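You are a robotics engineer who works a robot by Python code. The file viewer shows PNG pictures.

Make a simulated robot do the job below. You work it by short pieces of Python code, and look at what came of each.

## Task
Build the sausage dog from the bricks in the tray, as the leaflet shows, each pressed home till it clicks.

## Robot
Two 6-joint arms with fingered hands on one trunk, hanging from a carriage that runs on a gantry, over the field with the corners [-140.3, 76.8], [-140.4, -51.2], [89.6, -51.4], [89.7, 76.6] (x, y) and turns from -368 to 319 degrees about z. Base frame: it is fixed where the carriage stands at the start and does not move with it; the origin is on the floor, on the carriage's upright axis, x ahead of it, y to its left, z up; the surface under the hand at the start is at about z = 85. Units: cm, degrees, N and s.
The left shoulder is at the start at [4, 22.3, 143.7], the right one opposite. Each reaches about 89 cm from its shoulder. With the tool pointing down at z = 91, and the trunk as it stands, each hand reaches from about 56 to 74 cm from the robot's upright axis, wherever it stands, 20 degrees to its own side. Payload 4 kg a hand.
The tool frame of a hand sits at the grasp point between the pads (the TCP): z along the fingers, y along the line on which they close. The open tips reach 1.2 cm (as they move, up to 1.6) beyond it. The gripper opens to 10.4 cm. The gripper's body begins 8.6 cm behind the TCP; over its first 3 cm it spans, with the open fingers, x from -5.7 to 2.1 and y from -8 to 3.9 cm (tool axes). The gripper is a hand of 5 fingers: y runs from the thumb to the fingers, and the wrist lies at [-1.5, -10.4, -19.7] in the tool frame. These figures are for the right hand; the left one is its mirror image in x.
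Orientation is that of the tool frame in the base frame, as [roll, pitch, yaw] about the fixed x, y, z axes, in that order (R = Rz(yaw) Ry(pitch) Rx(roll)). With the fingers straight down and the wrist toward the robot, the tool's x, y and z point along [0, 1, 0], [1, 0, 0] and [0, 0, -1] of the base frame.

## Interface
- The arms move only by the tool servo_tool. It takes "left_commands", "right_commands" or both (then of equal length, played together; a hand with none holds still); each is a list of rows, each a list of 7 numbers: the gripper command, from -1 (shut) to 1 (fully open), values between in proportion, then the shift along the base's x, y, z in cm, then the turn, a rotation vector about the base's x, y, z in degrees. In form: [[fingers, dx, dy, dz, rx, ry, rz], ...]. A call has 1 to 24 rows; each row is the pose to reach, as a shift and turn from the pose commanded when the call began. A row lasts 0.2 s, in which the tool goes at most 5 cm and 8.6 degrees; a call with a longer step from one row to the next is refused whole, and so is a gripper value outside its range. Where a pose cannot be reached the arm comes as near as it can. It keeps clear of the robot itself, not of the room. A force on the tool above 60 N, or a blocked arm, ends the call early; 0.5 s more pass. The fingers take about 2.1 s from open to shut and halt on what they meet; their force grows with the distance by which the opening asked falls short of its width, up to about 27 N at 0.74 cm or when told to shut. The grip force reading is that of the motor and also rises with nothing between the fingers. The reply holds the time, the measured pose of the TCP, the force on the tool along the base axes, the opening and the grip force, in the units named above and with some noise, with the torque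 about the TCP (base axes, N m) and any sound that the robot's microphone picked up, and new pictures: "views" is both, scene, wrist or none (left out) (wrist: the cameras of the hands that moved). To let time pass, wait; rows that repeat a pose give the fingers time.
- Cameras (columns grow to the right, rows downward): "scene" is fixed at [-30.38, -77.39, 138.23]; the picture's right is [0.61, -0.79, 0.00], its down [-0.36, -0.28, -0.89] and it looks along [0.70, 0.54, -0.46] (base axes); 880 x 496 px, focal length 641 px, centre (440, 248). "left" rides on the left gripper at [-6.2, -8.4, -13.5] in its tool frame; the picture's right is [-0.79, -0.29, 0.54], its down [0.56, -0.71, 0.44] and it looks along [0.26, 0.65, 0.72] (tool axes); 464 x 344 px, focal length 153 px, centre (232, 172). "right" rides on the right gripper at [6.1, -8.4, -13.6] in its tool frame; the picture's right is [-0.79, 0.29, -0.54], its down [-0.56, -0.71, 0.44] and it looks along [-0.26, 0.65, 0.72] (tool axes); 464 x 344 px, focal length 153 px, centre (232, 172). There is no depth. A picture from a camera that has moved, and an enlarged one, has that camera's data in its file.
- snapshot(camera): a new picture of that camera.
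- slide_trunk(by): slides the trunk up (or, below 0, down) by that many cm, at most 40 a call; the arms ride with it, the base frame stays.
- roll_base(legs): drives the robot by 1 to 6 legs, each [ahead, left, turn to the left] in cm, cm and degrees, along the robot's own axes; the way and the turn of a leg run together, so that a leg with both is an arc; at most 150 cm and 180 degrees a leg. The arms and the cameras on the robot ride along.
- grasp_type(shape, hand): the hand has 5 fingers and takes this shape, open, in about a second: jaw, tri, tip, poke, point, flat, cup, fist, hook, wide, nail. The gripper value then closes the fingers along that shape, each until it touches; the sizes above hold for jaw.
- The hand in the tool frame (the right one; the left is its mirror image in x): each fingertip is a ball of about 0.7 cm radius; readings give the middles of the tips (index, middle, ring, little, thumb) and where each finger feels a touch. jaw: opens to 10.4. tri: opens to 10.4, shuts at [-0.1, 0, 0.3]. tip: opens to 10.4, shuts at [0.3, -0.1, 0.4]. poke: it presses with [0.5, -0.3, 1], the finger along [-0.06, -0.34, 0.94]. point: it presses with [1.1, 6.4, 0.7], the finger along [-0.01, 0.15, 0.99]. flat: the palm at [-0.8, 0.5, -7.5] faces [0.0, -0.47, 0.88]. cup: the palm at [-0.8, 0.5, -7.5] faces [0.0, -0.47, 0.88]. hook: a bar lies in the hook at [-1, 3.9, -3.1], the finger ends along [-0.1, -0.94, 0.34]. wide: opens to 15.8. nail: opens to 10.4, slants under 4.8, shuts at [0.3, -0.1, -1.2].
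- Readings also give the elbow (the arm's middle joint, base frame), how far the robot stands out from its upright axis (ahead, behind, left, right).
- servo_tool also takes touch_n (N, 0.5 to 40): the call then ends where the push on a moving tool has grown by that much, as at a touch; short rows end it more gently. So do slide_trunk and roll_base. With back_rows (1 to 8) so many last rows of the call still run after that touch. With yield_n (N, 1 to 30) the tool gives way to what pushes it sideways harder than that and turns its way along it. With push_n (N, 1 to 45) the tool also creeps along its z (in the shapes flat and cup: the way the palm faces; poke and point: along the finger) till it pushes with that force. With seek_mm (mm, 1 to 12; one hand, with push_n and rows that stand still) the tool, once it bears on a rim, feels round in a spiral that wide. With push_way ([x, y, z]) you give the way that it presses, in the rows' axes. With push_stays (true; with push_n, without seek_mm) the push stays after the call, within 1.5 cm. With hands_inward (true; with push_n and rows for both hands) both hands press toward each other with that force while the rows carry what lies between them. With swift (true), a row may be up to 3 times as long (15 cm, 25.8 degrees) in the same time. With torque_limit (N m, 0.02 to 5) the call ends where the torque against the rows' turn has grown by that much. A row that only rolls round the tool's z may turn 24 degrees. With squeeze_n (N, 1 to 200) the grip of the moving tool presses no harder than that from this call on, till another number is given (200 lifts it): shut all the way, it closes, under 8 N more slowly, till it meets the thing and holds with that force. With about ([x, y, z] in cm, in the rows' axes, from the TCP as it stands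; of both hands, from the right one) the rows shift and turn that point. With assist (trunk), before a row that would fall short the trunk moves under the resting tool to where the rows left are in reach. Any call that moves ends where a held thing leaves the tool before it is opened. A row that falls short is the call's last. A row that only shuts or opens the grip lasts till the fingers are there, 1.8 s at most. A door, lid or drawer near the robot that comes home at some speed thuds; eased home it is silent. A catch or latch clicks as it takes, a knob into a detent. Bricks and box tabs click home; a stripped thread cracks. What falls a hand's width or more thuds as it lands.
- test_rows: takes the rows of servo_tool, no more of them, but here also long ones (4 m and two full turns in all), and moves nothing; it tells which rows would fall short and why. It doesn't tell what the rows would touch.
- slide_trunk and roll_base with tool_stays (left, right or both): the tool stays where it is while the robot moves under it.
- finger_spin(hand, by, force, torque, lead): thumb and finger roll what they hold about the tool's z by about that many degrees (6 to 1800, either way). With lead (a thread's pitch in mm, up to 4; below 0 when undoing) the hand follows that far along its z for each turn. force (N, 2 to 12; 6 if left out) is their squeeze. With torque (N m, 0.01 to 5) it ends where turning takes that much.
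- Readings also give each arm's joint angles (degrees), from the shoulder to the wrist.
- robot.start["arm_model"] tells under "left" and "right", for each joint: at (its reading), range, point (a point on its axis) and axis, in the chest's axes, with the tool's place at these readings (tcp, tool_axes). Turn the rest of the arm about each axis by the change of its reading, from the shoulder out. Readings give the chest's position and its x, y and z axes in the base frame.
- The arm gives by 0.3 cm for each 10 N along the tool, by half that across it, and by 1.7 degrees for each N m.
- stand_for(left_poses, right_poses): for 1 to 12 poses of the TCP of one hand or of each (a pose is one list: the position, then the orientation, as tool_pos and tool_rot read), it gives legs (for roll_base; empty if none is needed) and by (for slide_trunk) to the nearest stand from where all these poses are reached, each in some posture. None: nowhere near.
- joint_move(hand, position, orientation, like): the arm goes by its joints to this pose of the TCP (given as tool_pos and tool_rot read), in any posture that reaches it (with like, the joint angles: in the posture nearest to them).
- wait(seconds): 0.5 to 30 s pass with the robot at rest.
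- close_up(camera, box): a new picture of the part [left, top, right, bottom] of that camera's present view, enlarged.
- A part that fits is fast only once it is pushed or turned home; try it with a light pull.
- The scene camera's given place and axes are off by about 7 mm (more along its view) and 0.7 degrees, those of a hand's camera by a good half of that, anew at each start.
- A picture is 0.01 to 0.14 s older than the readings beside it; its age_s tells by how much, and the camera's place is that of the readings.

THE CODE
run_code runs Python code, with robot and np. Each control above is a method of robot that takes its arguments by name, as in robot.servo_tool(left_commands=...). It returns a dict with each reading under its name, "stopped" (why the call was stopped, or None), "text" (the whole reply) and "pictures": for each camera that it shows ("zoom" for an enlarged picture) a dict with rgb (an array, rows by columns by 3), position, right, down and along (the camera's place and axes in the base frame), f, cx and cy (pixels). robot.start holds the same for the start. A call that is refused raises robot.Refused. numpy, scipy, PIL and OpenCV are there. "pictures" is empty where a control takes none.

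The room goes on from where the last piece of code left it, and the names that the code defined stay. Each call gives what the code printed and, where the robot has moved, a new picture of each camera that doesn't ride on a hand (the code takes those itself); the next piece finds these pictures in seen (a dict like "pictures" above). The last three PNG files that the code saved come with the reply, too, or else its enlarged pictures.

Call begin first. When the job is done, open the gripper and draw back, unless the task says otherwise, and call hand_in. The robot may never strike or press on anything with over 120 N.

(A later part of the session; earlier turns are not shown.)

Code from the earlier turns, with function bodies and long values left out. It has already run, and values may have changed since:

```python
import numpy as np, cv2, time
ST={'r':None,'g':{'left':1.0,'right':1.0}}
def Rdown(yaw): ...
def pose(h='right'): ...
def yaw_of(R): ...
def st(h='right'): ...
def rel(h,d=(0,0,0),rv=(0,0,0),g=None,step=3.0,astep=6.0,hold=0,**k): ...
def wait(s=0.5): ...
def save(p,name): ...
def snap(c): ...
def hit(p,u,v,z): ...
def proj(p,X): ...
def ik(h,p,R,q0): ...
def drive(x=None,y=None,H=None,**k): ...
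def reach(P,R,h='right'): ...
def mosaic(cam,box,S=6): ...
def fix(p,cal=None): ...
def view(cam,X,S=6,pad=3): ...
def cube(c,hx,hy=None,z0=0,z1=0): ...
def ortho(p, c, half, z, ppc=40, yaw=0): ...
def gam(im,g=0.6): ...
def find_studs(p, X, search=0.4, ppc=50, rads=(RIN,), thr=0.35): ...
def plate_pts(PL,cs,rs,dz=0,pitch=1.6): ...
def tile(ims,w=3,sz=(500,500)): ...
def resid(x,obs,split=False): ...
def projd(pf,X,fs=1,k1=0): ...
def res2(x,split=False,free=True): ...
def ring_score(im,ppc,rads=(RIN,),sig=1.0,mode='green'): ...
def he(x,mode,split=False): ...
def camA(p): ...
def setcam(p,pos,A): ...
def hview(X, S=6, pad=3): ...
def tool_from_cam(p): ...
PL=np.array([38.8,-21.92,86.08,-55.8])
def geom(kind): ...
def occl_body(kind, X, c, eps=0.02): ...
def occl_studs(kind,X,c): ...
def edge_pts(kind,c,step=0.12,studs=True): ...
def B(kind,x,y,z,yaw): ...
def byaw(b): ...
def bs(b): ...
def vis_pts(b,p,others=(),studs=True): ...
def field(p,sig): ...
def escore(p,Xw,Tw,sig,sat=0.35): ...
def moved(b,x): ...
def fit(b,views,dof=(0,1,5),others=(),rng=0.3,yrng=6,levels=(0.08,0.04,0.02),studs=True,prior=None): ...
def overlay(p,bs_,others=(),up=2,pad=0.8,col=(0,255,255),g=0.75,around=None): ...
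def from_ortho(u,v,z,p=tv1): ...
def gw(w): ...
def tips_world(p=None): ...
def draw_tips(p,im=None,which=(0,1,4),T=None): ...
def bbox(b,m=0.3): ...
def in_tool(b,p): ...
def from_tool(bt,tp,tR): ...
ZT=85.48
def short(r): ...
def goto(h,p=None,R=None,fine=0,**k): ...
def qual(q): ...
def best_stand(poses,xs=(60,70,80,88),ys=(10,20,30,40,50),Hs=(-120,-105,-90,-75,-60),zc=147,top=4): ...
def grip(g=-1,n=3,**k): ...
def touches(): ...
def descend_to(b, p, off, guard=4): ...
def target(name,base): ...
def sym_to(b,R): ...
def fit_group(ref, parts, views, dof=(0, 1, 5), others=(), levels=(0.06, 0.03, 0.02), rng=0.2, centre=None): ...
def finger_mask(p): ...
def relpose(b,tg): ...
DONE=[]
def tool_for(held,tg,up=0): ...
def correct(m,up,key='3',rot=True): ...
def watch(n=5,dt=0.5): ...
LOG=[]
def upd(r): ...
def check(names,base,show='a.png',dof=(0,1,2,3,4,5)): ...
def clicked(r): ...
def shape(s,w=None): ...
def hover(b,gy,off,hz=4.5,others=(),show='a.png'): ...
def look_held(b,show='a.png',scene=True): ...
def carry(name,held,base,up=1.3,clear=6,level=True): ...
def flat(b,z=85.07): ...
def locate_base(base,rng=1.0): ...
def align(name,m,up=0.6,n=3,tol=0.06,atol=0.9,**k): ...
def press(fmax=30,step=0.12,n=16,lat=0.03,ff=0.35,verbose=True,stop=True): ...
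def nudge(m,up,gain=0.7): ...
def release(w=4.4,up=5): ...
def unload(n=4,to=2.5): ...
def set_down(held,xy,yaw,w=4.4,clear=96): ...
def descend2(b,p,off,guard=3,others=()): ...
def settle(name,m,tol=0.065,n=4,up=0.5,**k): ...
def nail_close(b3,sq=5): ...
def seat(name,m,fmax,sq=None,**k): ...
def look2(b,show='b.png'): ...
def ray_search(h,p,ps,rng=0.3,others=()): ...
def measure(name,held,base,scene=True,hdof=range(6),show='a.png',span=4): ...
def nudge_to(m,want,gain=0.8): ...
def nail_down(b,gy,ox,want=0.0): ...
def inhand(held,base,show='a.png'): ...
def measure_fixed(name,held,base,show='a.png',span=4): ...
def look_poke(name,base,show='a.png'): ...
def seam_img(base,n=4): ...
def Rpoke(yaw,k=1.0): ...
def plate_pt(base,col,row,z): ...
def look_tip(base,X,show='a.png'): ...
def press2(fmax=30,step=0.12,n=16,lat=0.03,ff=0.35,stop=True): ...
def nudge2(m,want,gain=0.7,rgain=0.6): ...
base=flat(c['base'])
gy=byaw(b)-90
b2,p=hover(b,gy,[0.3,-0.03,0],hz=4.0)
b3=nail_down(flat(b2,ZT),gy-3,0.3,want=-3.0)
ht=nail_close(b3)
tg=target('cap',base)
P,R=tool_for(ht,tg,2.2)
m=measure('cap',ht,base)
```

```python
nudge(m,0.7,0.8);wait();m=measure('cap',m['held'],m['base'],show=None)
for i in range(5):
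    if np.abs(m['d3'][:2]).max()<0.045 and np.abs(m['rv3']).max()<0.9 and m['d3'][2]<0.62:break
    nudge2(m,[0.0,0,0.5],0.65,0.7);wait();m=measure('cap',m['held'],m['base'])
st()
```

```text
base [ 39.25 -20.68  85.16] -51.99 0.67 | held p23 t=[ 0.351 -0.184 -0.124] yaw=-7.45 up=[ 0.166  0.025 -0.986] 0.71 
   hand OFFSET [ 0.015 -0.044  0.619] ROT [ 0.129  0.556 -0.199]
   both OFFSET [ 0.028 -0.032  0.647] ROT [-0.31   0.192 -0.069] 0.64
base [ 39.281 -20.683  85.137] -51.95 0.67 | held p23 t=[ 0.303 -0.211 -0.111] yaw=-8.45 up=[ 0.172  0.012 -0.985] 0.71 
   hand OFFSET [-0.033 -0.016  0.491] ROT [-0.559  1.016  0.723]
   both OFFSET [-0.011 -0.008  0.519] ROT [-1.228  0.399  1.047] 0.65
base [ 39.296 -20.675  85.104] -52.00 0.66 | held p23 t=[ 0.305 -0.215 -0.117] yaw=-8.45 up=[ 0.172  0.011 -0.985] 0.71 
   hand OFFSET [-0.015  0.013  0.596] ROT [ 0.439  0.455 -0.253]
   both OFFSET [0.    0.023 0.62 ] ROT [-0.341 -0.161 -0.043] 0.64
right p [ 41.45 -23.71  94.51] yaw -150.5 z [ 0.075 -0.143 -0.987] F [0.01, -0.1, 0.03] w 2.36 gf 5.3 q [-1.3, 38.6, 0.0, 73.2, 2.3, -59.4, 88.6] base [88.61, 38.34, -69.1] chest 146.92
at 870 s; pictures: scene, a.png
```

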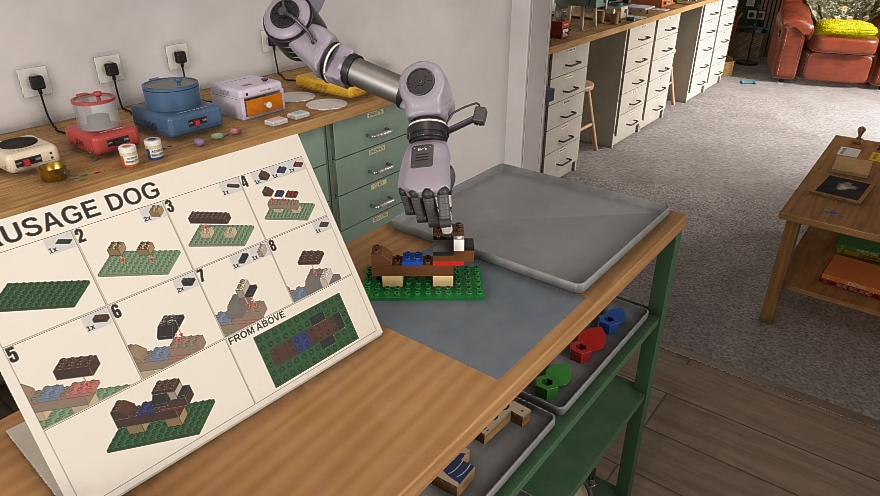

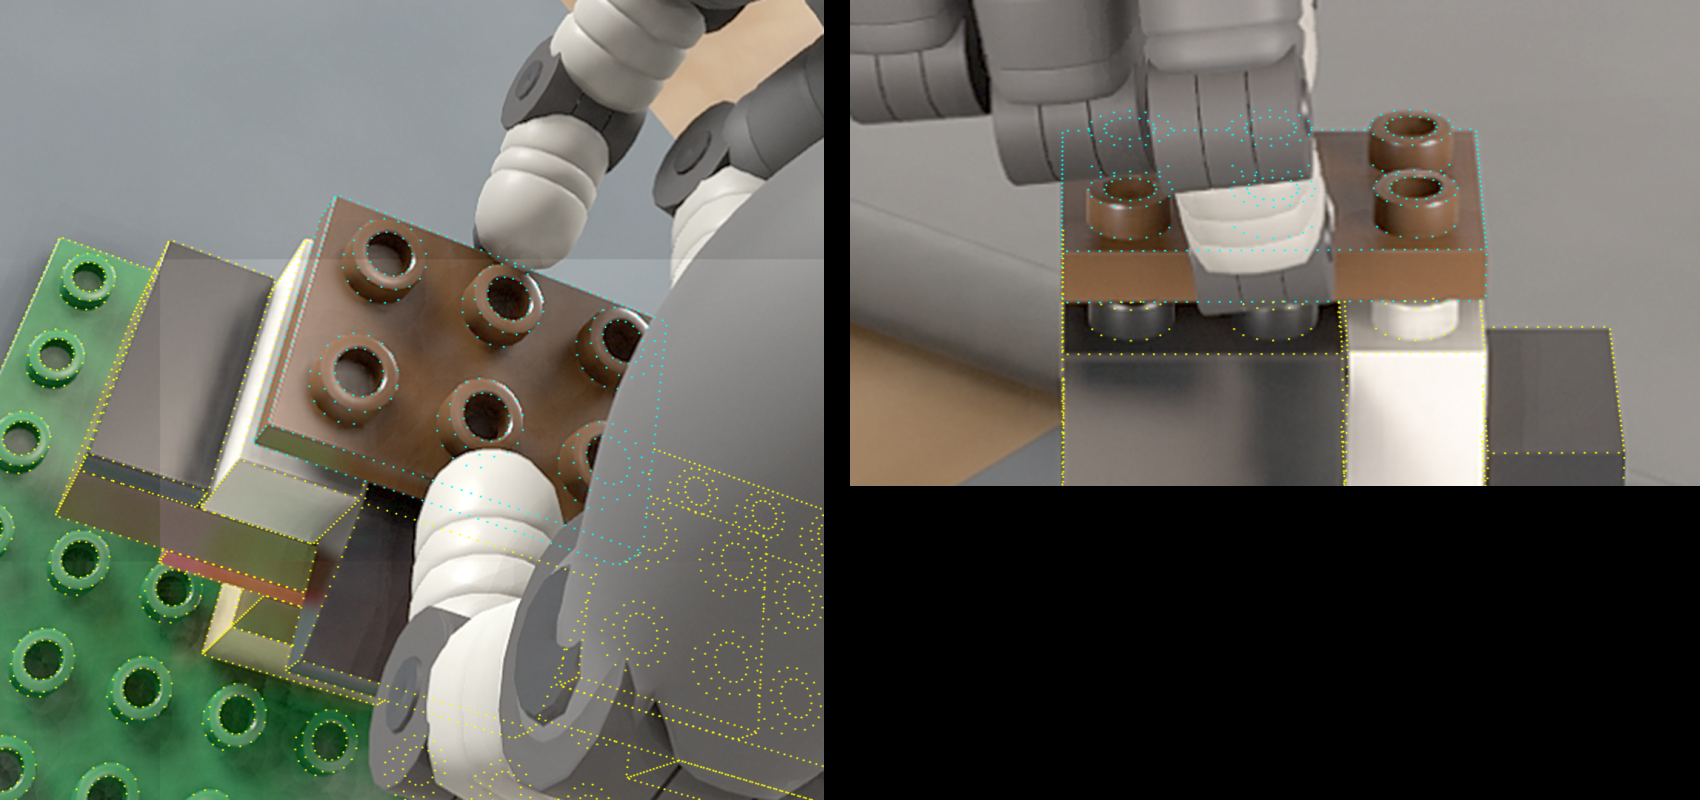

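```python
got=press(2.3,step=0.08,n=8,ff=0);print(got,touches());m=measure('cap',m['held'],m['base'])
```

```text
[41.23, -23.75, 94.46] [-0.15 -0.03 -0.21] 2.36
   [41.37, -23.65, 94.27] [ 0.21 -0.04 -0.02] 2.36
   [41.42, -23.63, 94.23] [-0.66 -0.04  1.27] 2.45
   [41.38, -23.7, 94.19] [0.46 0.17 2.25] 2.43
   [41.37, -23.72, 94.15] [0.94 1.19 4.78] 2.49
False ['right_touch: [[0.28, 1.37, -0.61], -, -, -, [-0.15, -1.78, -0.6]]']
base [ 39.268 -20.608  85.097] -51.77 0.67 | held p23 t=[ 0.295 -0.247 -0.162] yaw=-8.50 up=[ 0.168 -0.017 -0.986] 0.70 
   hand OFFSET [-0.001 -0.007  0.321] ROT [-1.145  0.455 -0.369]
   both OFFSET [0.023 0.006 0.359] ROT [-1.838 -0.072  0.024] 0.63
at 875 s; pictures: scene, a.png
```

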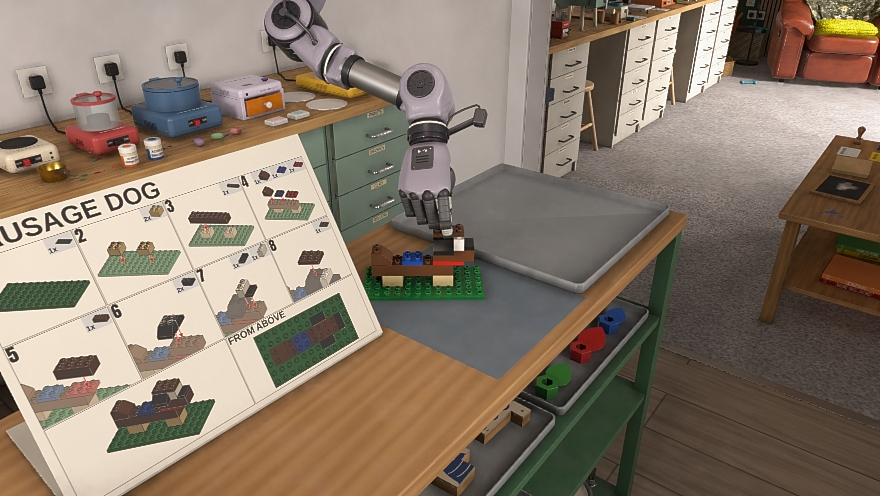

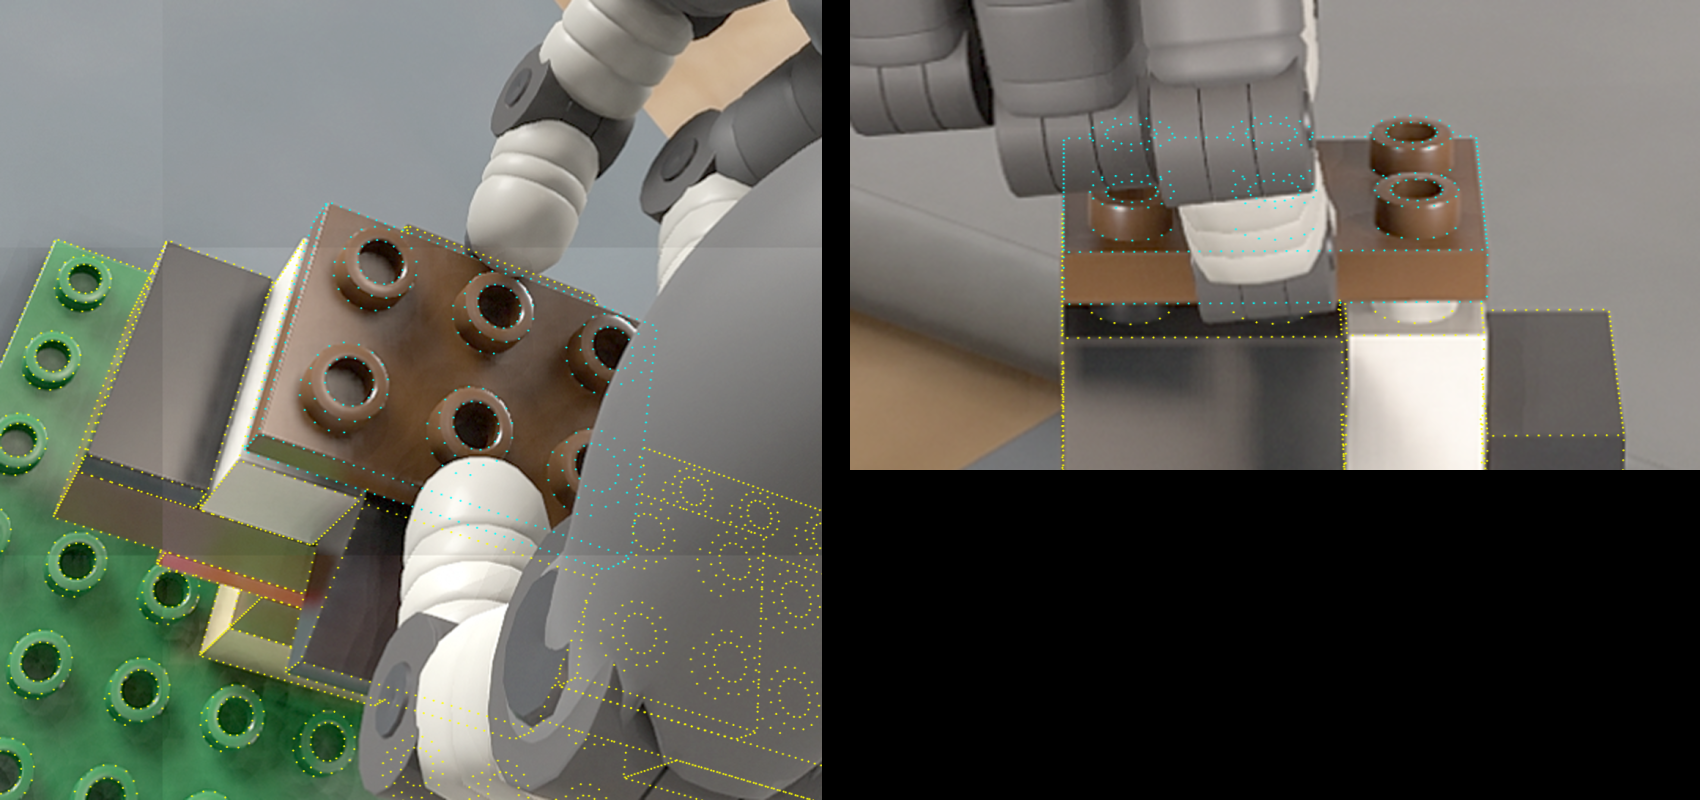

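```python
grip(-1,squeeze_n=9);wait();st()
got=press2(8.5,step=0.1,n=8,ff=0.2);print(got,touches());m=measure('cap',m['held'],m['base'])
```

```text
right p [ 41.38 -23.65  94.19] yaw -150.5 z [ 0.076 -0.145 -0.987] F [1.12, 0.76, 3.76] w 2.48 gf 8.9 q [-1.1, 38.2, 0.0, 72.5, 1.9, -58.8, 88.6] base [88.61, 38.34, -69.1] chest 146.92
   [41.39, -23.63, 94.19] [ 0.25 -0.61  3.34] [0.76, 1.83, -1.18]
   [41.39, -23.64, 94.15] [1.03 0.65 7.44] [0.76, 1.83, -1.18]
   [41.43, -23.64, 94.18] [0.04 1.75 8.99] [0.76, 1.83, -1.18]
False ['right_touch: [[0.35, 1.34, -0.55], -, -, -, [-0.25, -1.79, -0.71]]']
base [ 39.296 -20.627  85.224] -51.76 0.67 | held p23 t=[ 0.324 -0.234 -0.242] yaw=-8.33 up=[ 0.167  0.019 -0.986] 0.70 
   hand OFFSET [0.013 0.017 0.306] ROT [ 0.607  0.079 -0.47 ]
   both OFFSET [0.016 0.01  0.301] ROT [-0.117 -0.305 -0.363] 0.62
at 879 s; pictures: scene, a.png
```

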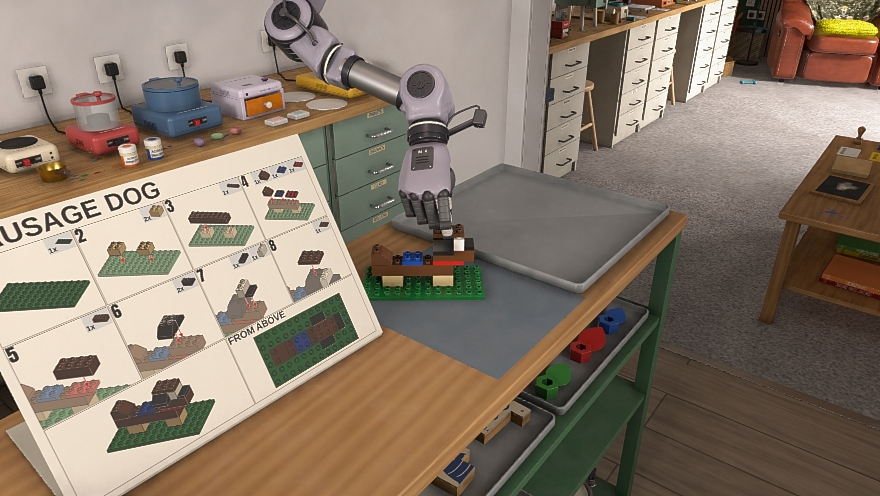

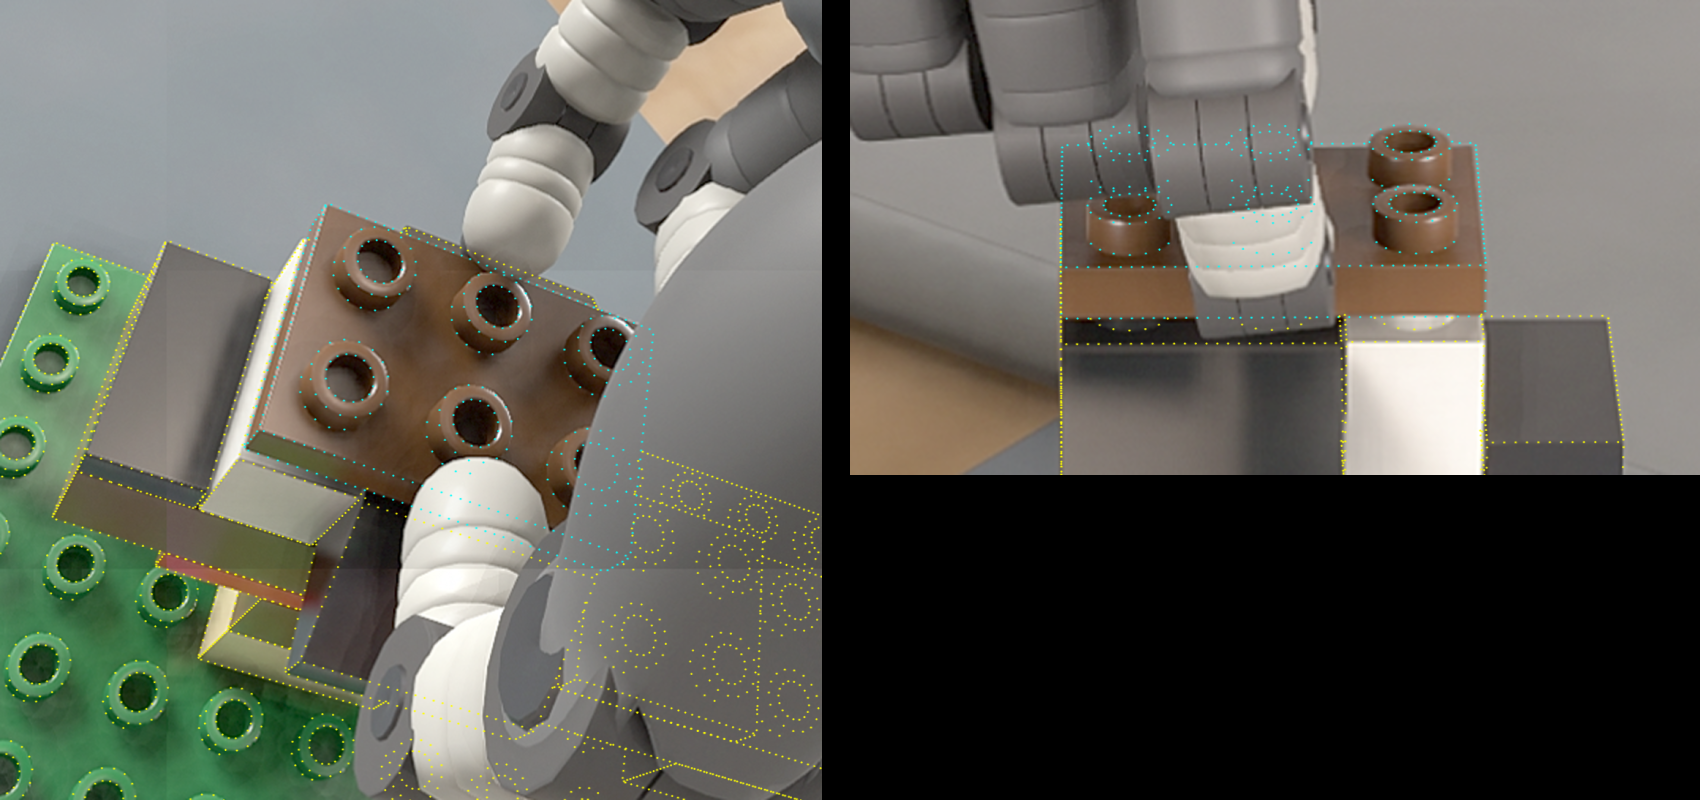

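```python
got=press2(16,step=0.1,n=14,ff=0.2);print(got,touches());m=measure('cap',m['held'],m['base'])
```

```text
[41.42, -23.64, 94.18] [-0.2   0.97  9.46] [0.76, 1.83, -1.18]
   [41.42, -23.64, 94.15] [ 0.43  1.54 11.52] [0.76, 1.83, -1.18]
   [41.41, -23.69, 93.99] [ 1.83  1.08 11.87] [0.76, 1.83, -1.18]
   [41.43, -23.69, 93.96] [-0.3   0.53 12.74] [0.76, 1.83, -1.18]
   [41.52, -23.69, 93.94] [-1.04  0.69 13.11] [0.76, 1.83, -1.18]
   [41.51, -23.69, 93.92] [ 0.64  0.17 14.37] [0.76, 1.83, -1.18]
   [41.44, -23.63, 93.71] [ 0.62  0.21 14.49] [0.76, 1.83, -1.18]
   [41.45, -23.61, 93.7] [-0.23 -2.67 13.57] [0.75, 1.92, -1.17]
  >> heard: click
   [41.31, -23.59, 93.72] [ 1.18  1.64 18.33] [0.79, 1.89, -1.34]
True ['right_touch: [[0.43, 1.5, -0.66], -, -, -, [-0.13, -1.53, -0.84]]']
base [ 39.186 -20.587  85.155] -51.83 0.68 | held p23 t=[ 0.354 -0.197 -0.373] yaw=-8.04 up=[ 0.181  0.023 -0.983] 0.72 
   hand OFFSET [0.014 0.019 0.009] ROT [ 0.847  0.688 -0.583]
   both OFFSET [0.024 0.01  0.01 ] ROT [-0.123  0.009 -0.387] 0.63
at 887 s; pictures: scene, a.png
```

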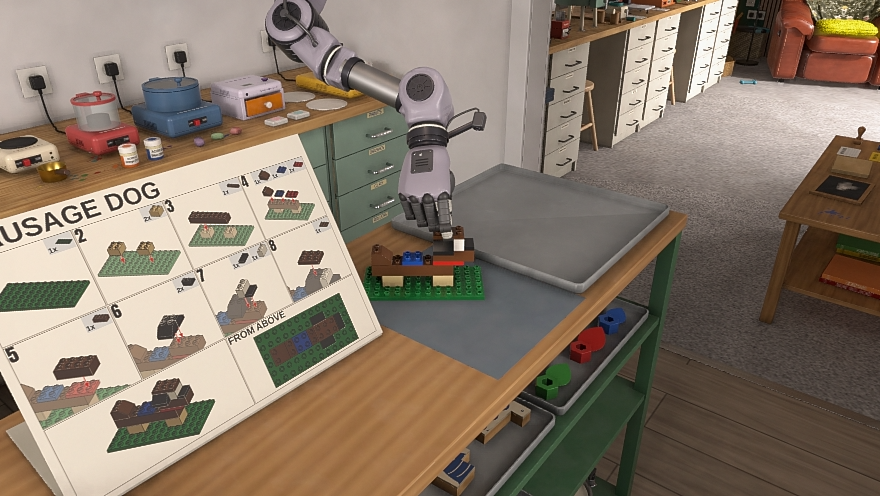

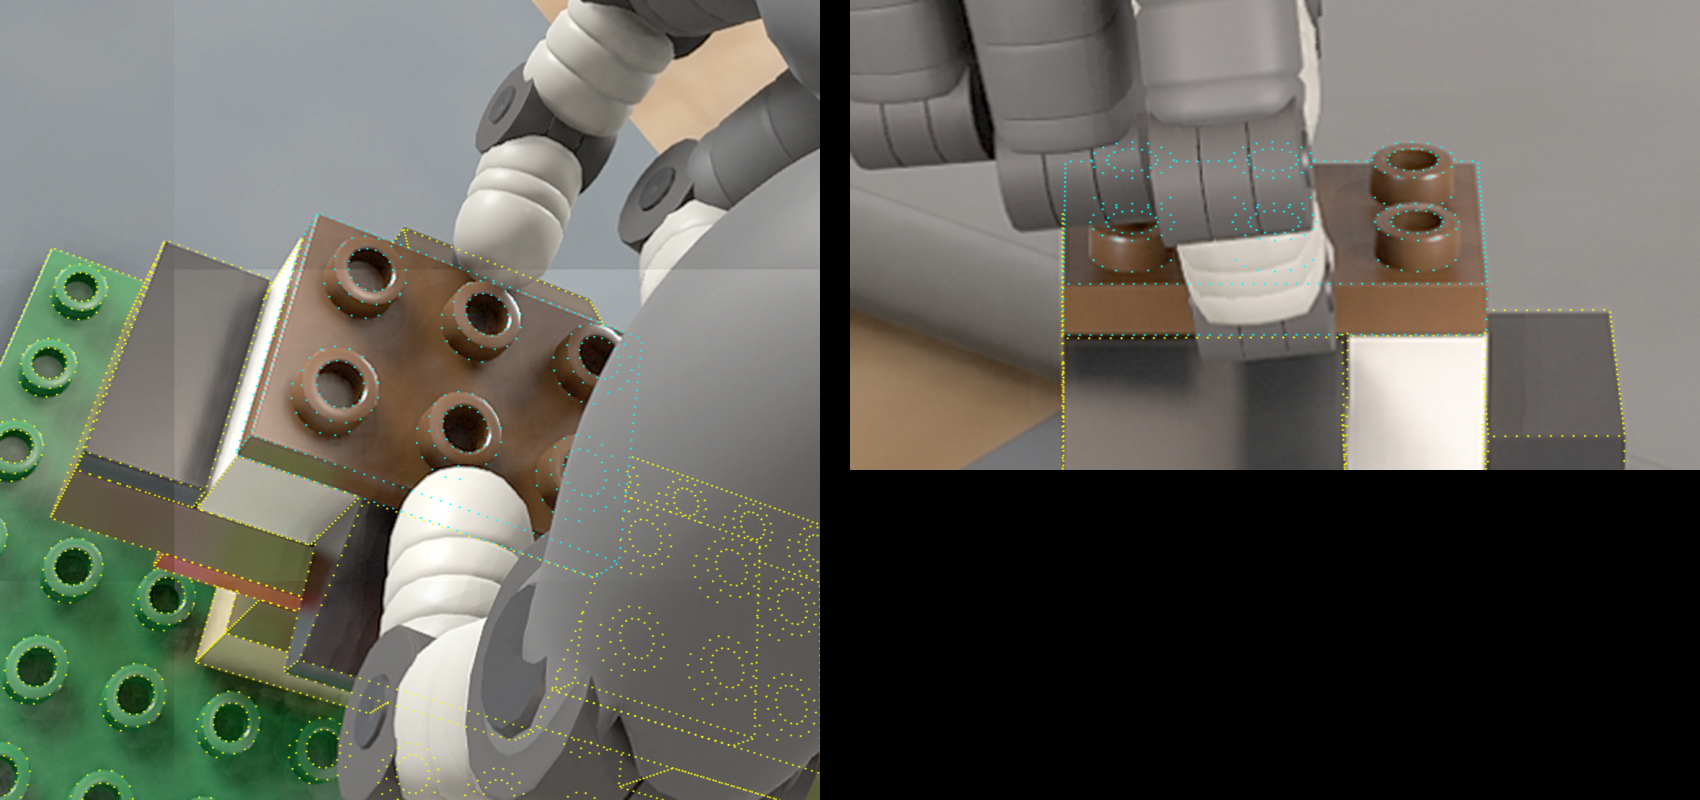

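```python
n0=len(LOG);unload(n=6);st();print(touches())
grip(gw(4.4));st();print(touches());rel('right',[0,0,1.5],step=0.5,touch_n=4);rel('right',[0,0,4.5],step=1.5);wait();st()
c=check(['cap'],flat(m['base']));print([l for t in LOG[n0:] for l in t.split('\n') if 'heard' in l])
DONE.append('cap');base=flat(c['base'])
ps=view('scene',np.vstack([bbox(base,0.5),bbox(base,0.5)+[0,0,10]]));save(cv2.resize(ps['rgb'],None,fx=1.9,fy=1.9,interpolation=cv2.INTER_CUBIC),'b.png')
```

```text
right p [ 41.34 -23.68  93.89] yaw -150.5 z [ 0.075 -0.143 -0.987] F [-0.95, 0.05, 2.78] w 2.42 gf 9.2 q [-0.9, 37.8, 0.0, 71.9, 1.5, -58.4, 88.6] base [88.61, 38.34, -69.1] chest 146.67
['right_touch: [[0.43, 1.39, -0.53], -, -, -, [-0.09, -1.74, -0.67]]']
right p [ 41.41 -23.6   93.73] yaw -150.4 z [ 0.074 -0.142 -0.987] F [-0.35, -0.35, 0.89] w 4.26 gf 0.0 q [-0.9, 37.7, 0.0, 71.7, 1.3, -58.3, 88.6] base [88.61, 38.34, -69.1] chest 146.75
[]
right p [ 41.48 -23.46  99.64] yaw -150.4 z [ 0.074 -0.142 -0.987] F [-0.18, 0.25, -0.41] w 4.26 gf 0.0 q [-5.7, 45.2, 0.0, 84.3, 8.2, -67.0, 91.2] base [88.61, 38.34, -69.1] chest 146.75
base base t=[ 39.348 -20.612  85.063] yaw=-51.74 up=[ 0.001 -0.001  1.   ] 0.64
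cap OFFSET [ 0.016 -0.007  0.032] ROT [-0.382  0.236 -0.09 ] 0.69
[]
at 897 s; pictures: scene, a.png, b.png
```

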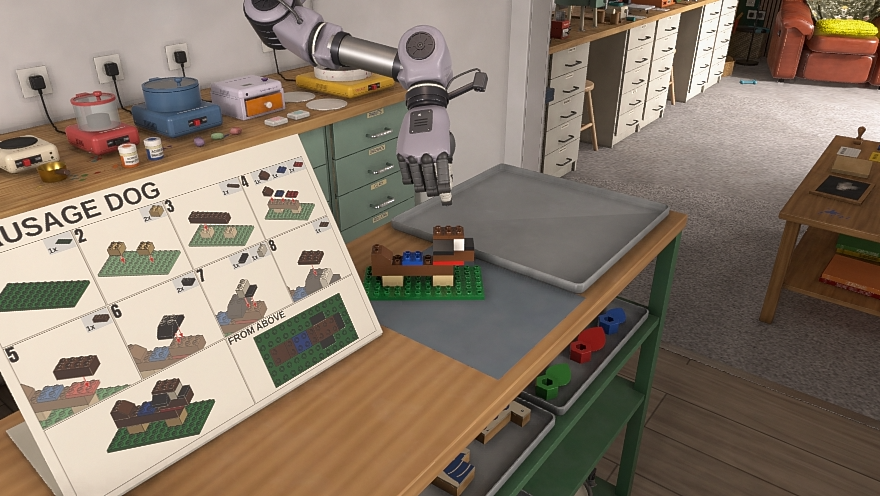

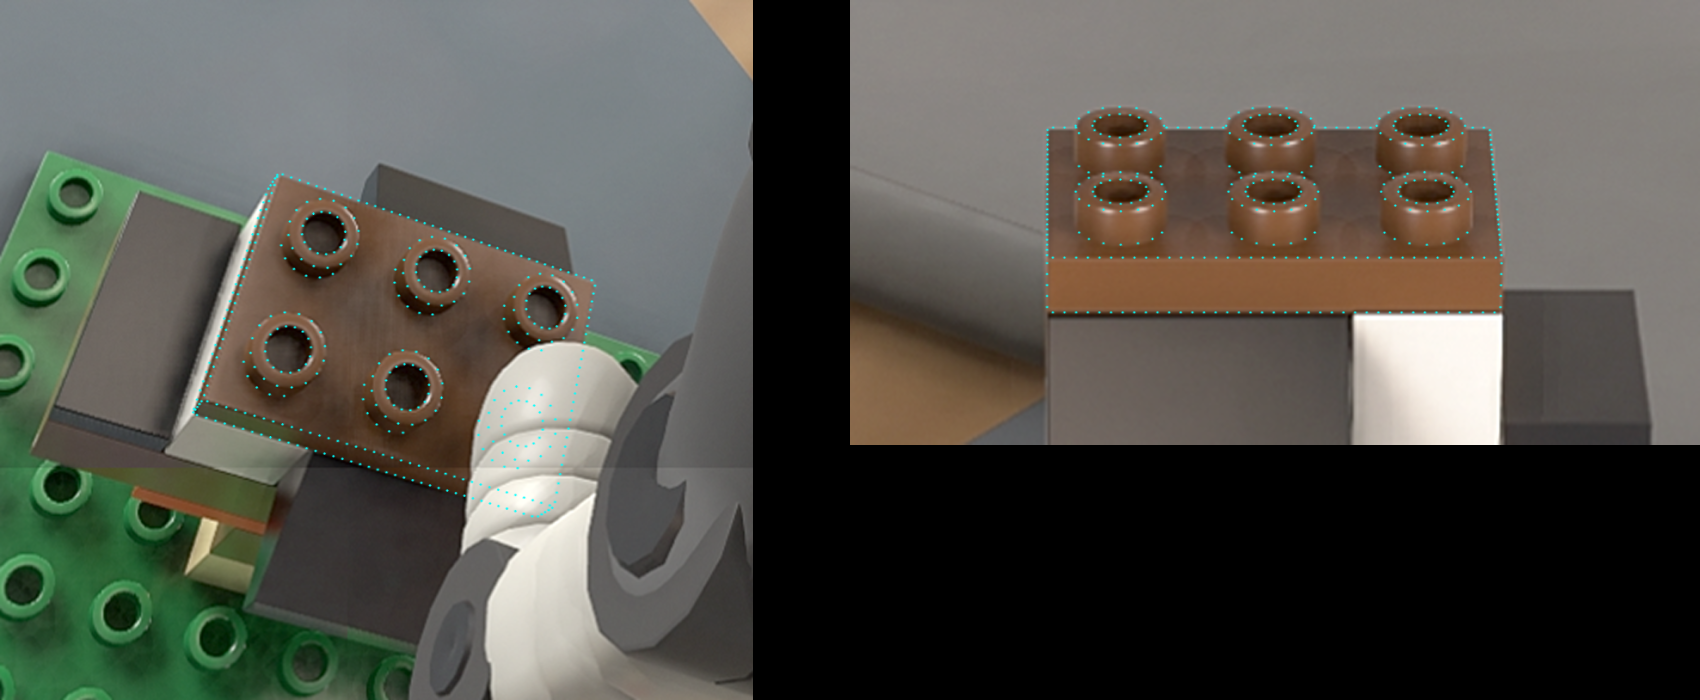

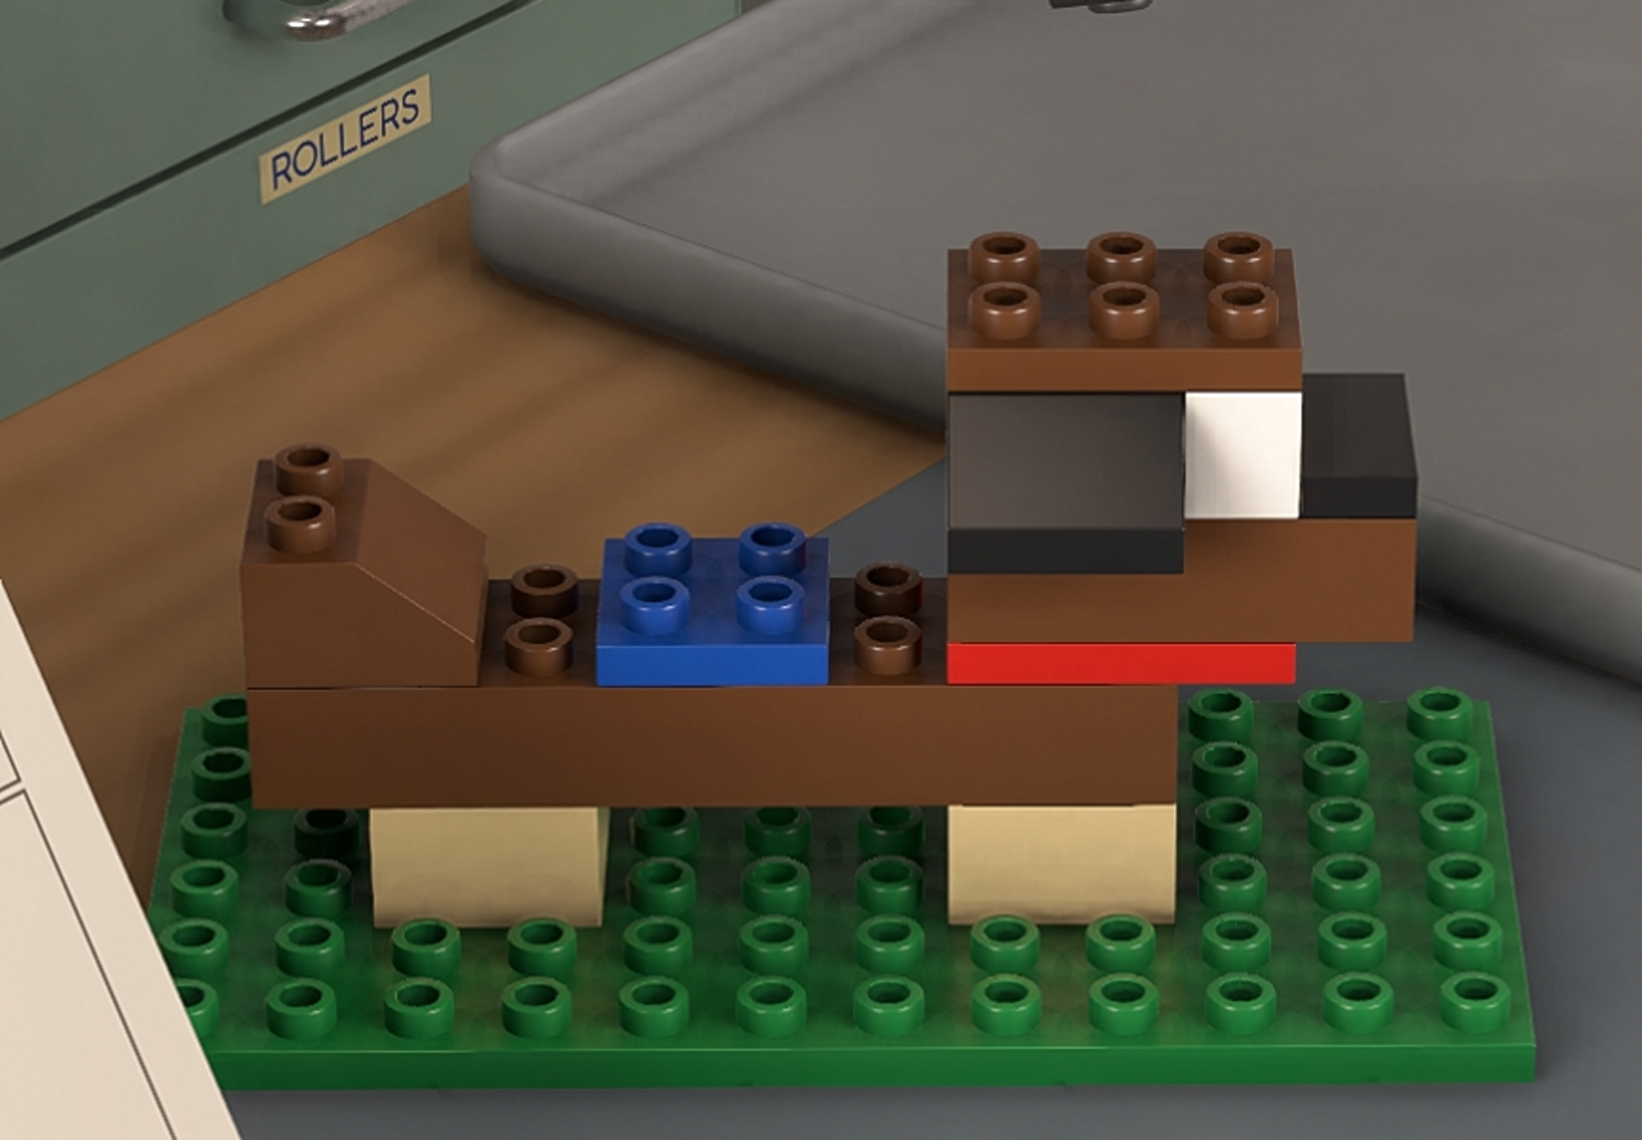

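```python
p0=robot.start['pictures']['scene'];p1=snap('scene')
def crop(p,box,k=4):return cv2.resize(p['rgb'][box[1]:box[3],box[0]:box[2]],None,fx=k,fy=k,interpolation=cv2.INTER_CUBIC)
box=[280,150,700,390]
save(np.vstack([crop(p0,box,3),crop(p1,box,3)]),'a.png')
save(np.vstack([p0['rgb'],p1['rgb']]),'b.png')
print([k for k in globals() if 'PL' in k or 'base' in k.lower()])
for k in ['PL','PL0']:
    if k in globals():print(k,globals()[k])
```

```text
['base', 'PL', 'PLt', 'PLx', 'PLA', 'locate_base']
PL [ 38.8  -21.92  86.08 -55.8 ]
at 897 s; pictures: a.png, b.png
```

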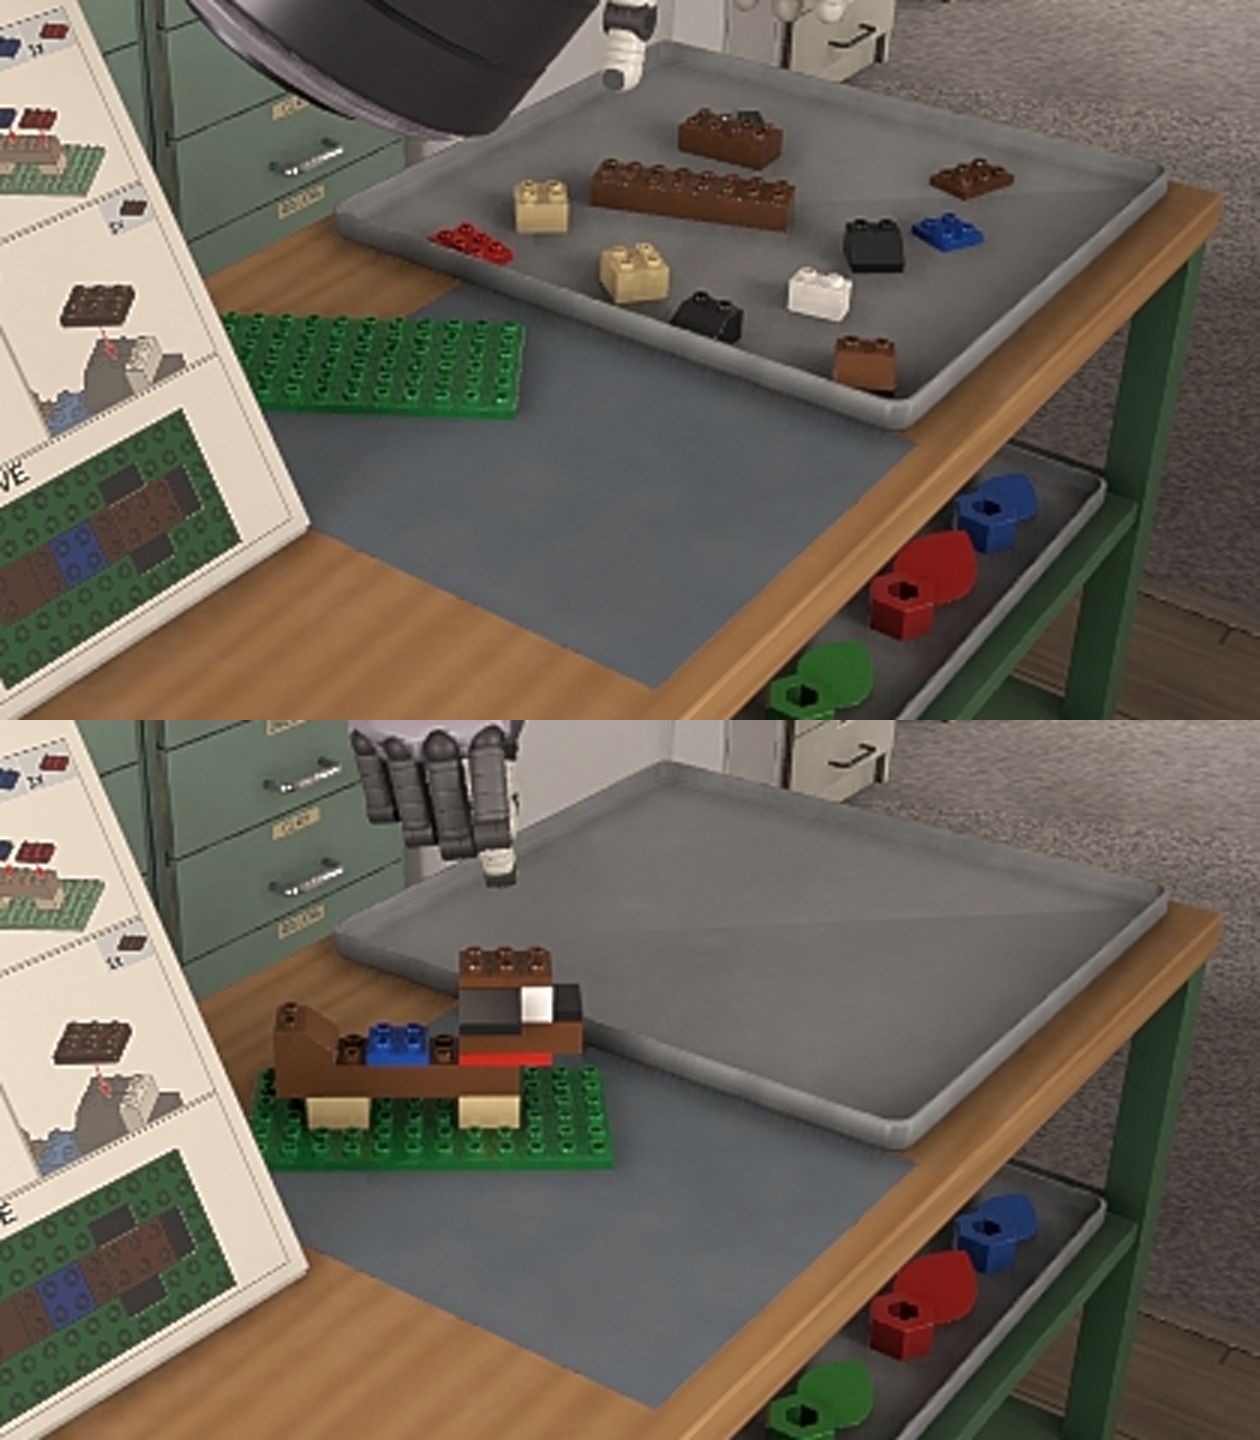

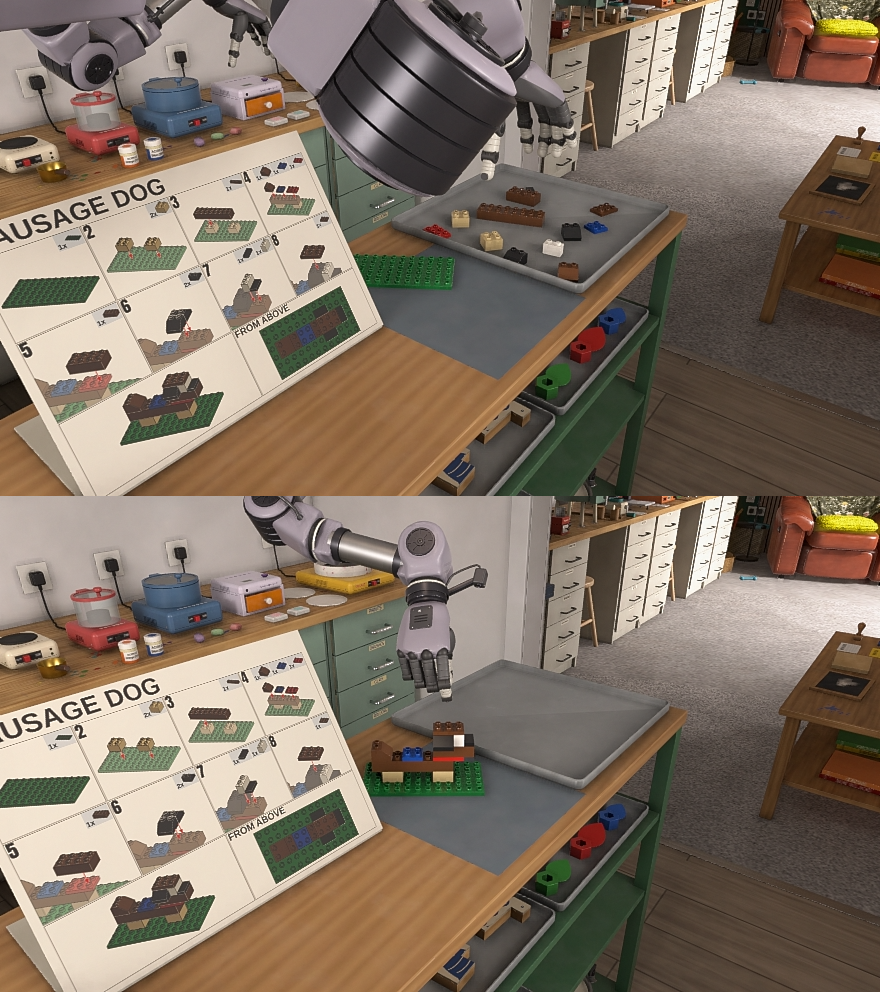

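```python
q0=fix(dict(p0,cam='scene'));q1=fix(dict(p1,cam='scene'))
def corner(b,sx,sy,z):return b['t']+b['R']@np.array([sx*9.57,sy*4.77,z])
print('now front-right corner px',proj(q1,corner(base,1,-1,0)),'back-right top',proj(q1,corner(base,1,1,.64)))
a=hit(q0,452.3,289.3,85.07);a1=hit(q1,484.3,299.3,85.07);print(a,a1,np.linalg.norm(a-a1))
b0=B('base',0,0,85.07,-56);b0['t']=b0['t']+np.r_[(a+(corner(base,1,-1,0)-a1)-corner(b0,1,-1,0))[:2],0];print(bs(b0))
k=6;bx=[340,240,500,310];im=crop(p0,bx,k);qq=dict(q0,rgb=im,f=q0['f']*k,cx=(q0['cx']-bx[0])*k,cy=(q0['cy']-bx[1])*k)
mask=np.zeros(im.shape[:2],np.uint8);cv2.fillPoly(mask,[np.array([[0,0],[(349-340)*k,0],[(378-340)*k,70*k],[0,70*k]])],1);qq['mask']=mask>0
b0f=fit(b0,[qq],rng=0.4,levels=(0.12,0.08));print(bs(b0f),b0f['score']);save(overlay(qq,b0f,pad=2),'a.png')
print('now',bs(base),'dist',np.linalg.norm(b0f['t']-base['t']),'after first shift',np.linalg.norm(b0f['t'][:2]-PL[:2]))
```

```text
now front-right corner px [484.856 299.751] back-right top [480.845 266.029]
[ 40.937 -25.208  85.07 ] [ 41.584 -30.938  85.07 ] 5.766339339443828
base t=[ 39.485 -14.749  85.07 ] yaw=-56.00 up=[ 0. -0.  1.]
base t=[ 39.324 -14.659  85.07 ] yaw=-56.30 up=[0. 0. 1.] 0.5396692087470806
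now base t=[ 39.348 -20.612  85.07 ] yaw=-51.74 up=[ 0. -0.  1.] dist 5.953310677535092 after first shift 7.2803925807295755
at 897 s; pictures: a.png
```

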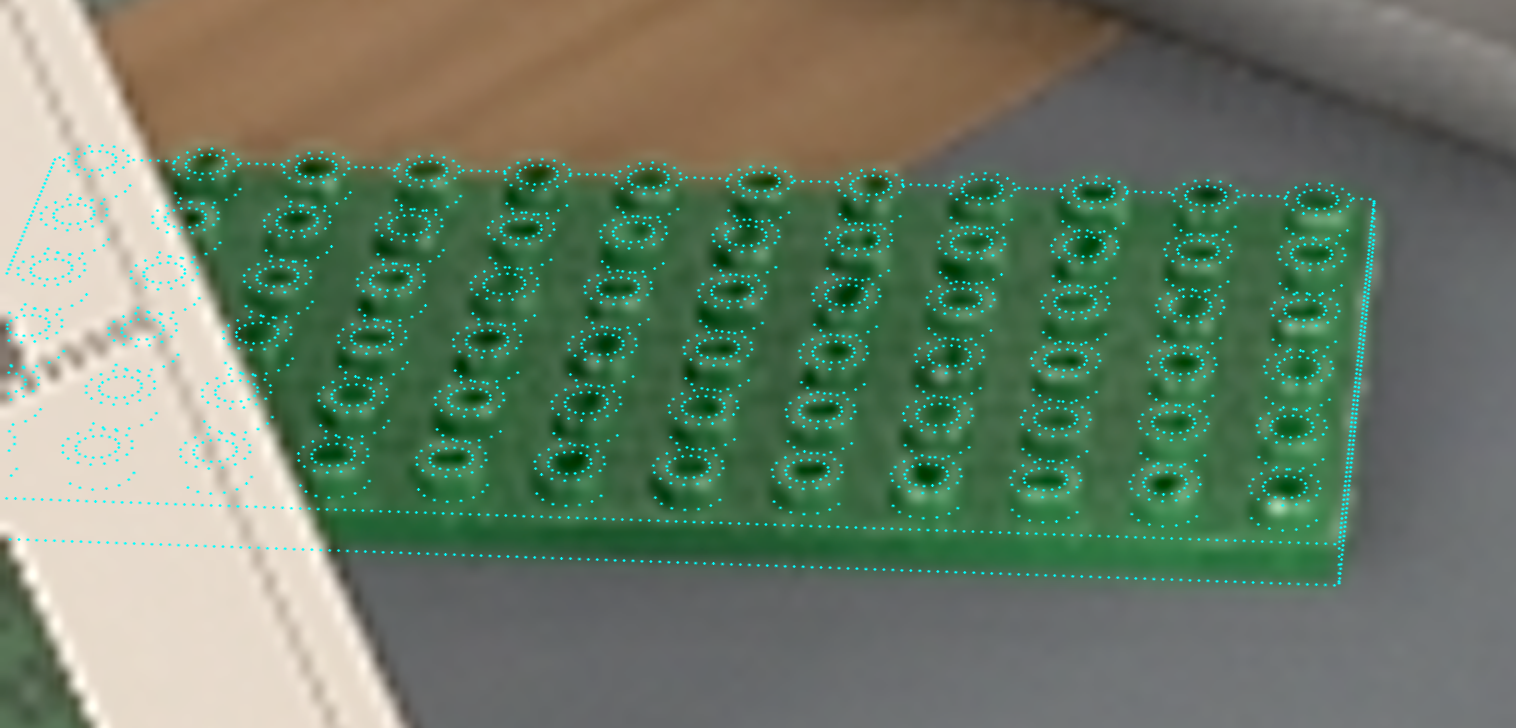

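```python
goto('right',[pose()[0][0],pose()[0][1],103]);goto('right',[50,-25,103],Rdown(byaw(base)-100));shape('tip',5.2);wait()
R=Rdown(byaw(base)-100);Xg=plate_pt(base,4.5,2.5,3.75);P=Xg-R@np.array([0.35,-0.1,0.35]);print(P,reach(P,R),reach(P+[0,2.7,0],R))
goto('right',[P[0],P[1],103],R,step=2.5);goto('right',P+[0,0,7.5],R,fine=1,step=1.5);goto('right',P+[0,0,3.0],R,step=0.5,touch_n=2);wait();st()
def look_tcp(base,show='a.png'):
    X=plate_pt(base,5.5,2.5,4);reg=np.vstack([bbox(base,0.5),bbox(base,0.5)+[0,0,10]])
    p=hview(reg);p['mask']=finger_mask(p)
    b2=fit_group(base,[base]+[target(n,base) for n in DONE],[p],dof=(0,1,5),centre=X,rng=0.3,levels=(0.06,0.03))
    b2=fit_group(b2,[b2]+[target(n,b2) for n in DONE],[p],dof=range(6),centre=X,rng=0,levels=(0.03,0.018))
    tp,tR=tool_from_cam(p);T=np.array(ST['r']['right_fingertips'])[[0,4]];d=(T@tR.T+tp-b2['t'])@b2['R'];print(bs(b2),'%.2f'%b2['score'],'tips in plate axes',d)
    ps=view('scene',np.vstack([bbox(base,0.5),bbox(base,0.5)+[0,0,14]]))
    save(tile([p['rgb'],ps['rgb']],2,(850,800)),show)
    return b2,d
b2,d=look_tcp(base)
```

```text
[ 38.104 -19.095  89.17 ] (array([ -1.,  36.,   0.,  64.,  -1., -59.,  85.]), 0.0, 56, array([ 51.,  17., 119.]), array([ 47., -13., 109.])) (array([ -8.,  38.,   0.,  71.,   0., -60.,  89.]), 0.0, 55, array([ 49.,  20., 119.]), array([ 47., -10., 109.]))
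right p [ 38.17 -19.1   92.27] yaw -151.7 z [ 0.002 -0.001 -1.   ] F [0.16, -0.05, 0.12] w 5.15 gf 0.0 q [-4.1, 39.1, 0.0, 71.4, 2.5, -63.6, 85.5] base [88.61, 38.34, -69.1] chest 146.75
base t=[ 39.233 -20.668  85.24 ] yaw=-51.83 up=[-0.    -0.001  1.   ] 0.69 tips in plate axes [[-1.694 -3.035  6.6  ]
 [-1.351  3.513  6.675]]
at 908 s; pictures: scene, a.png
```

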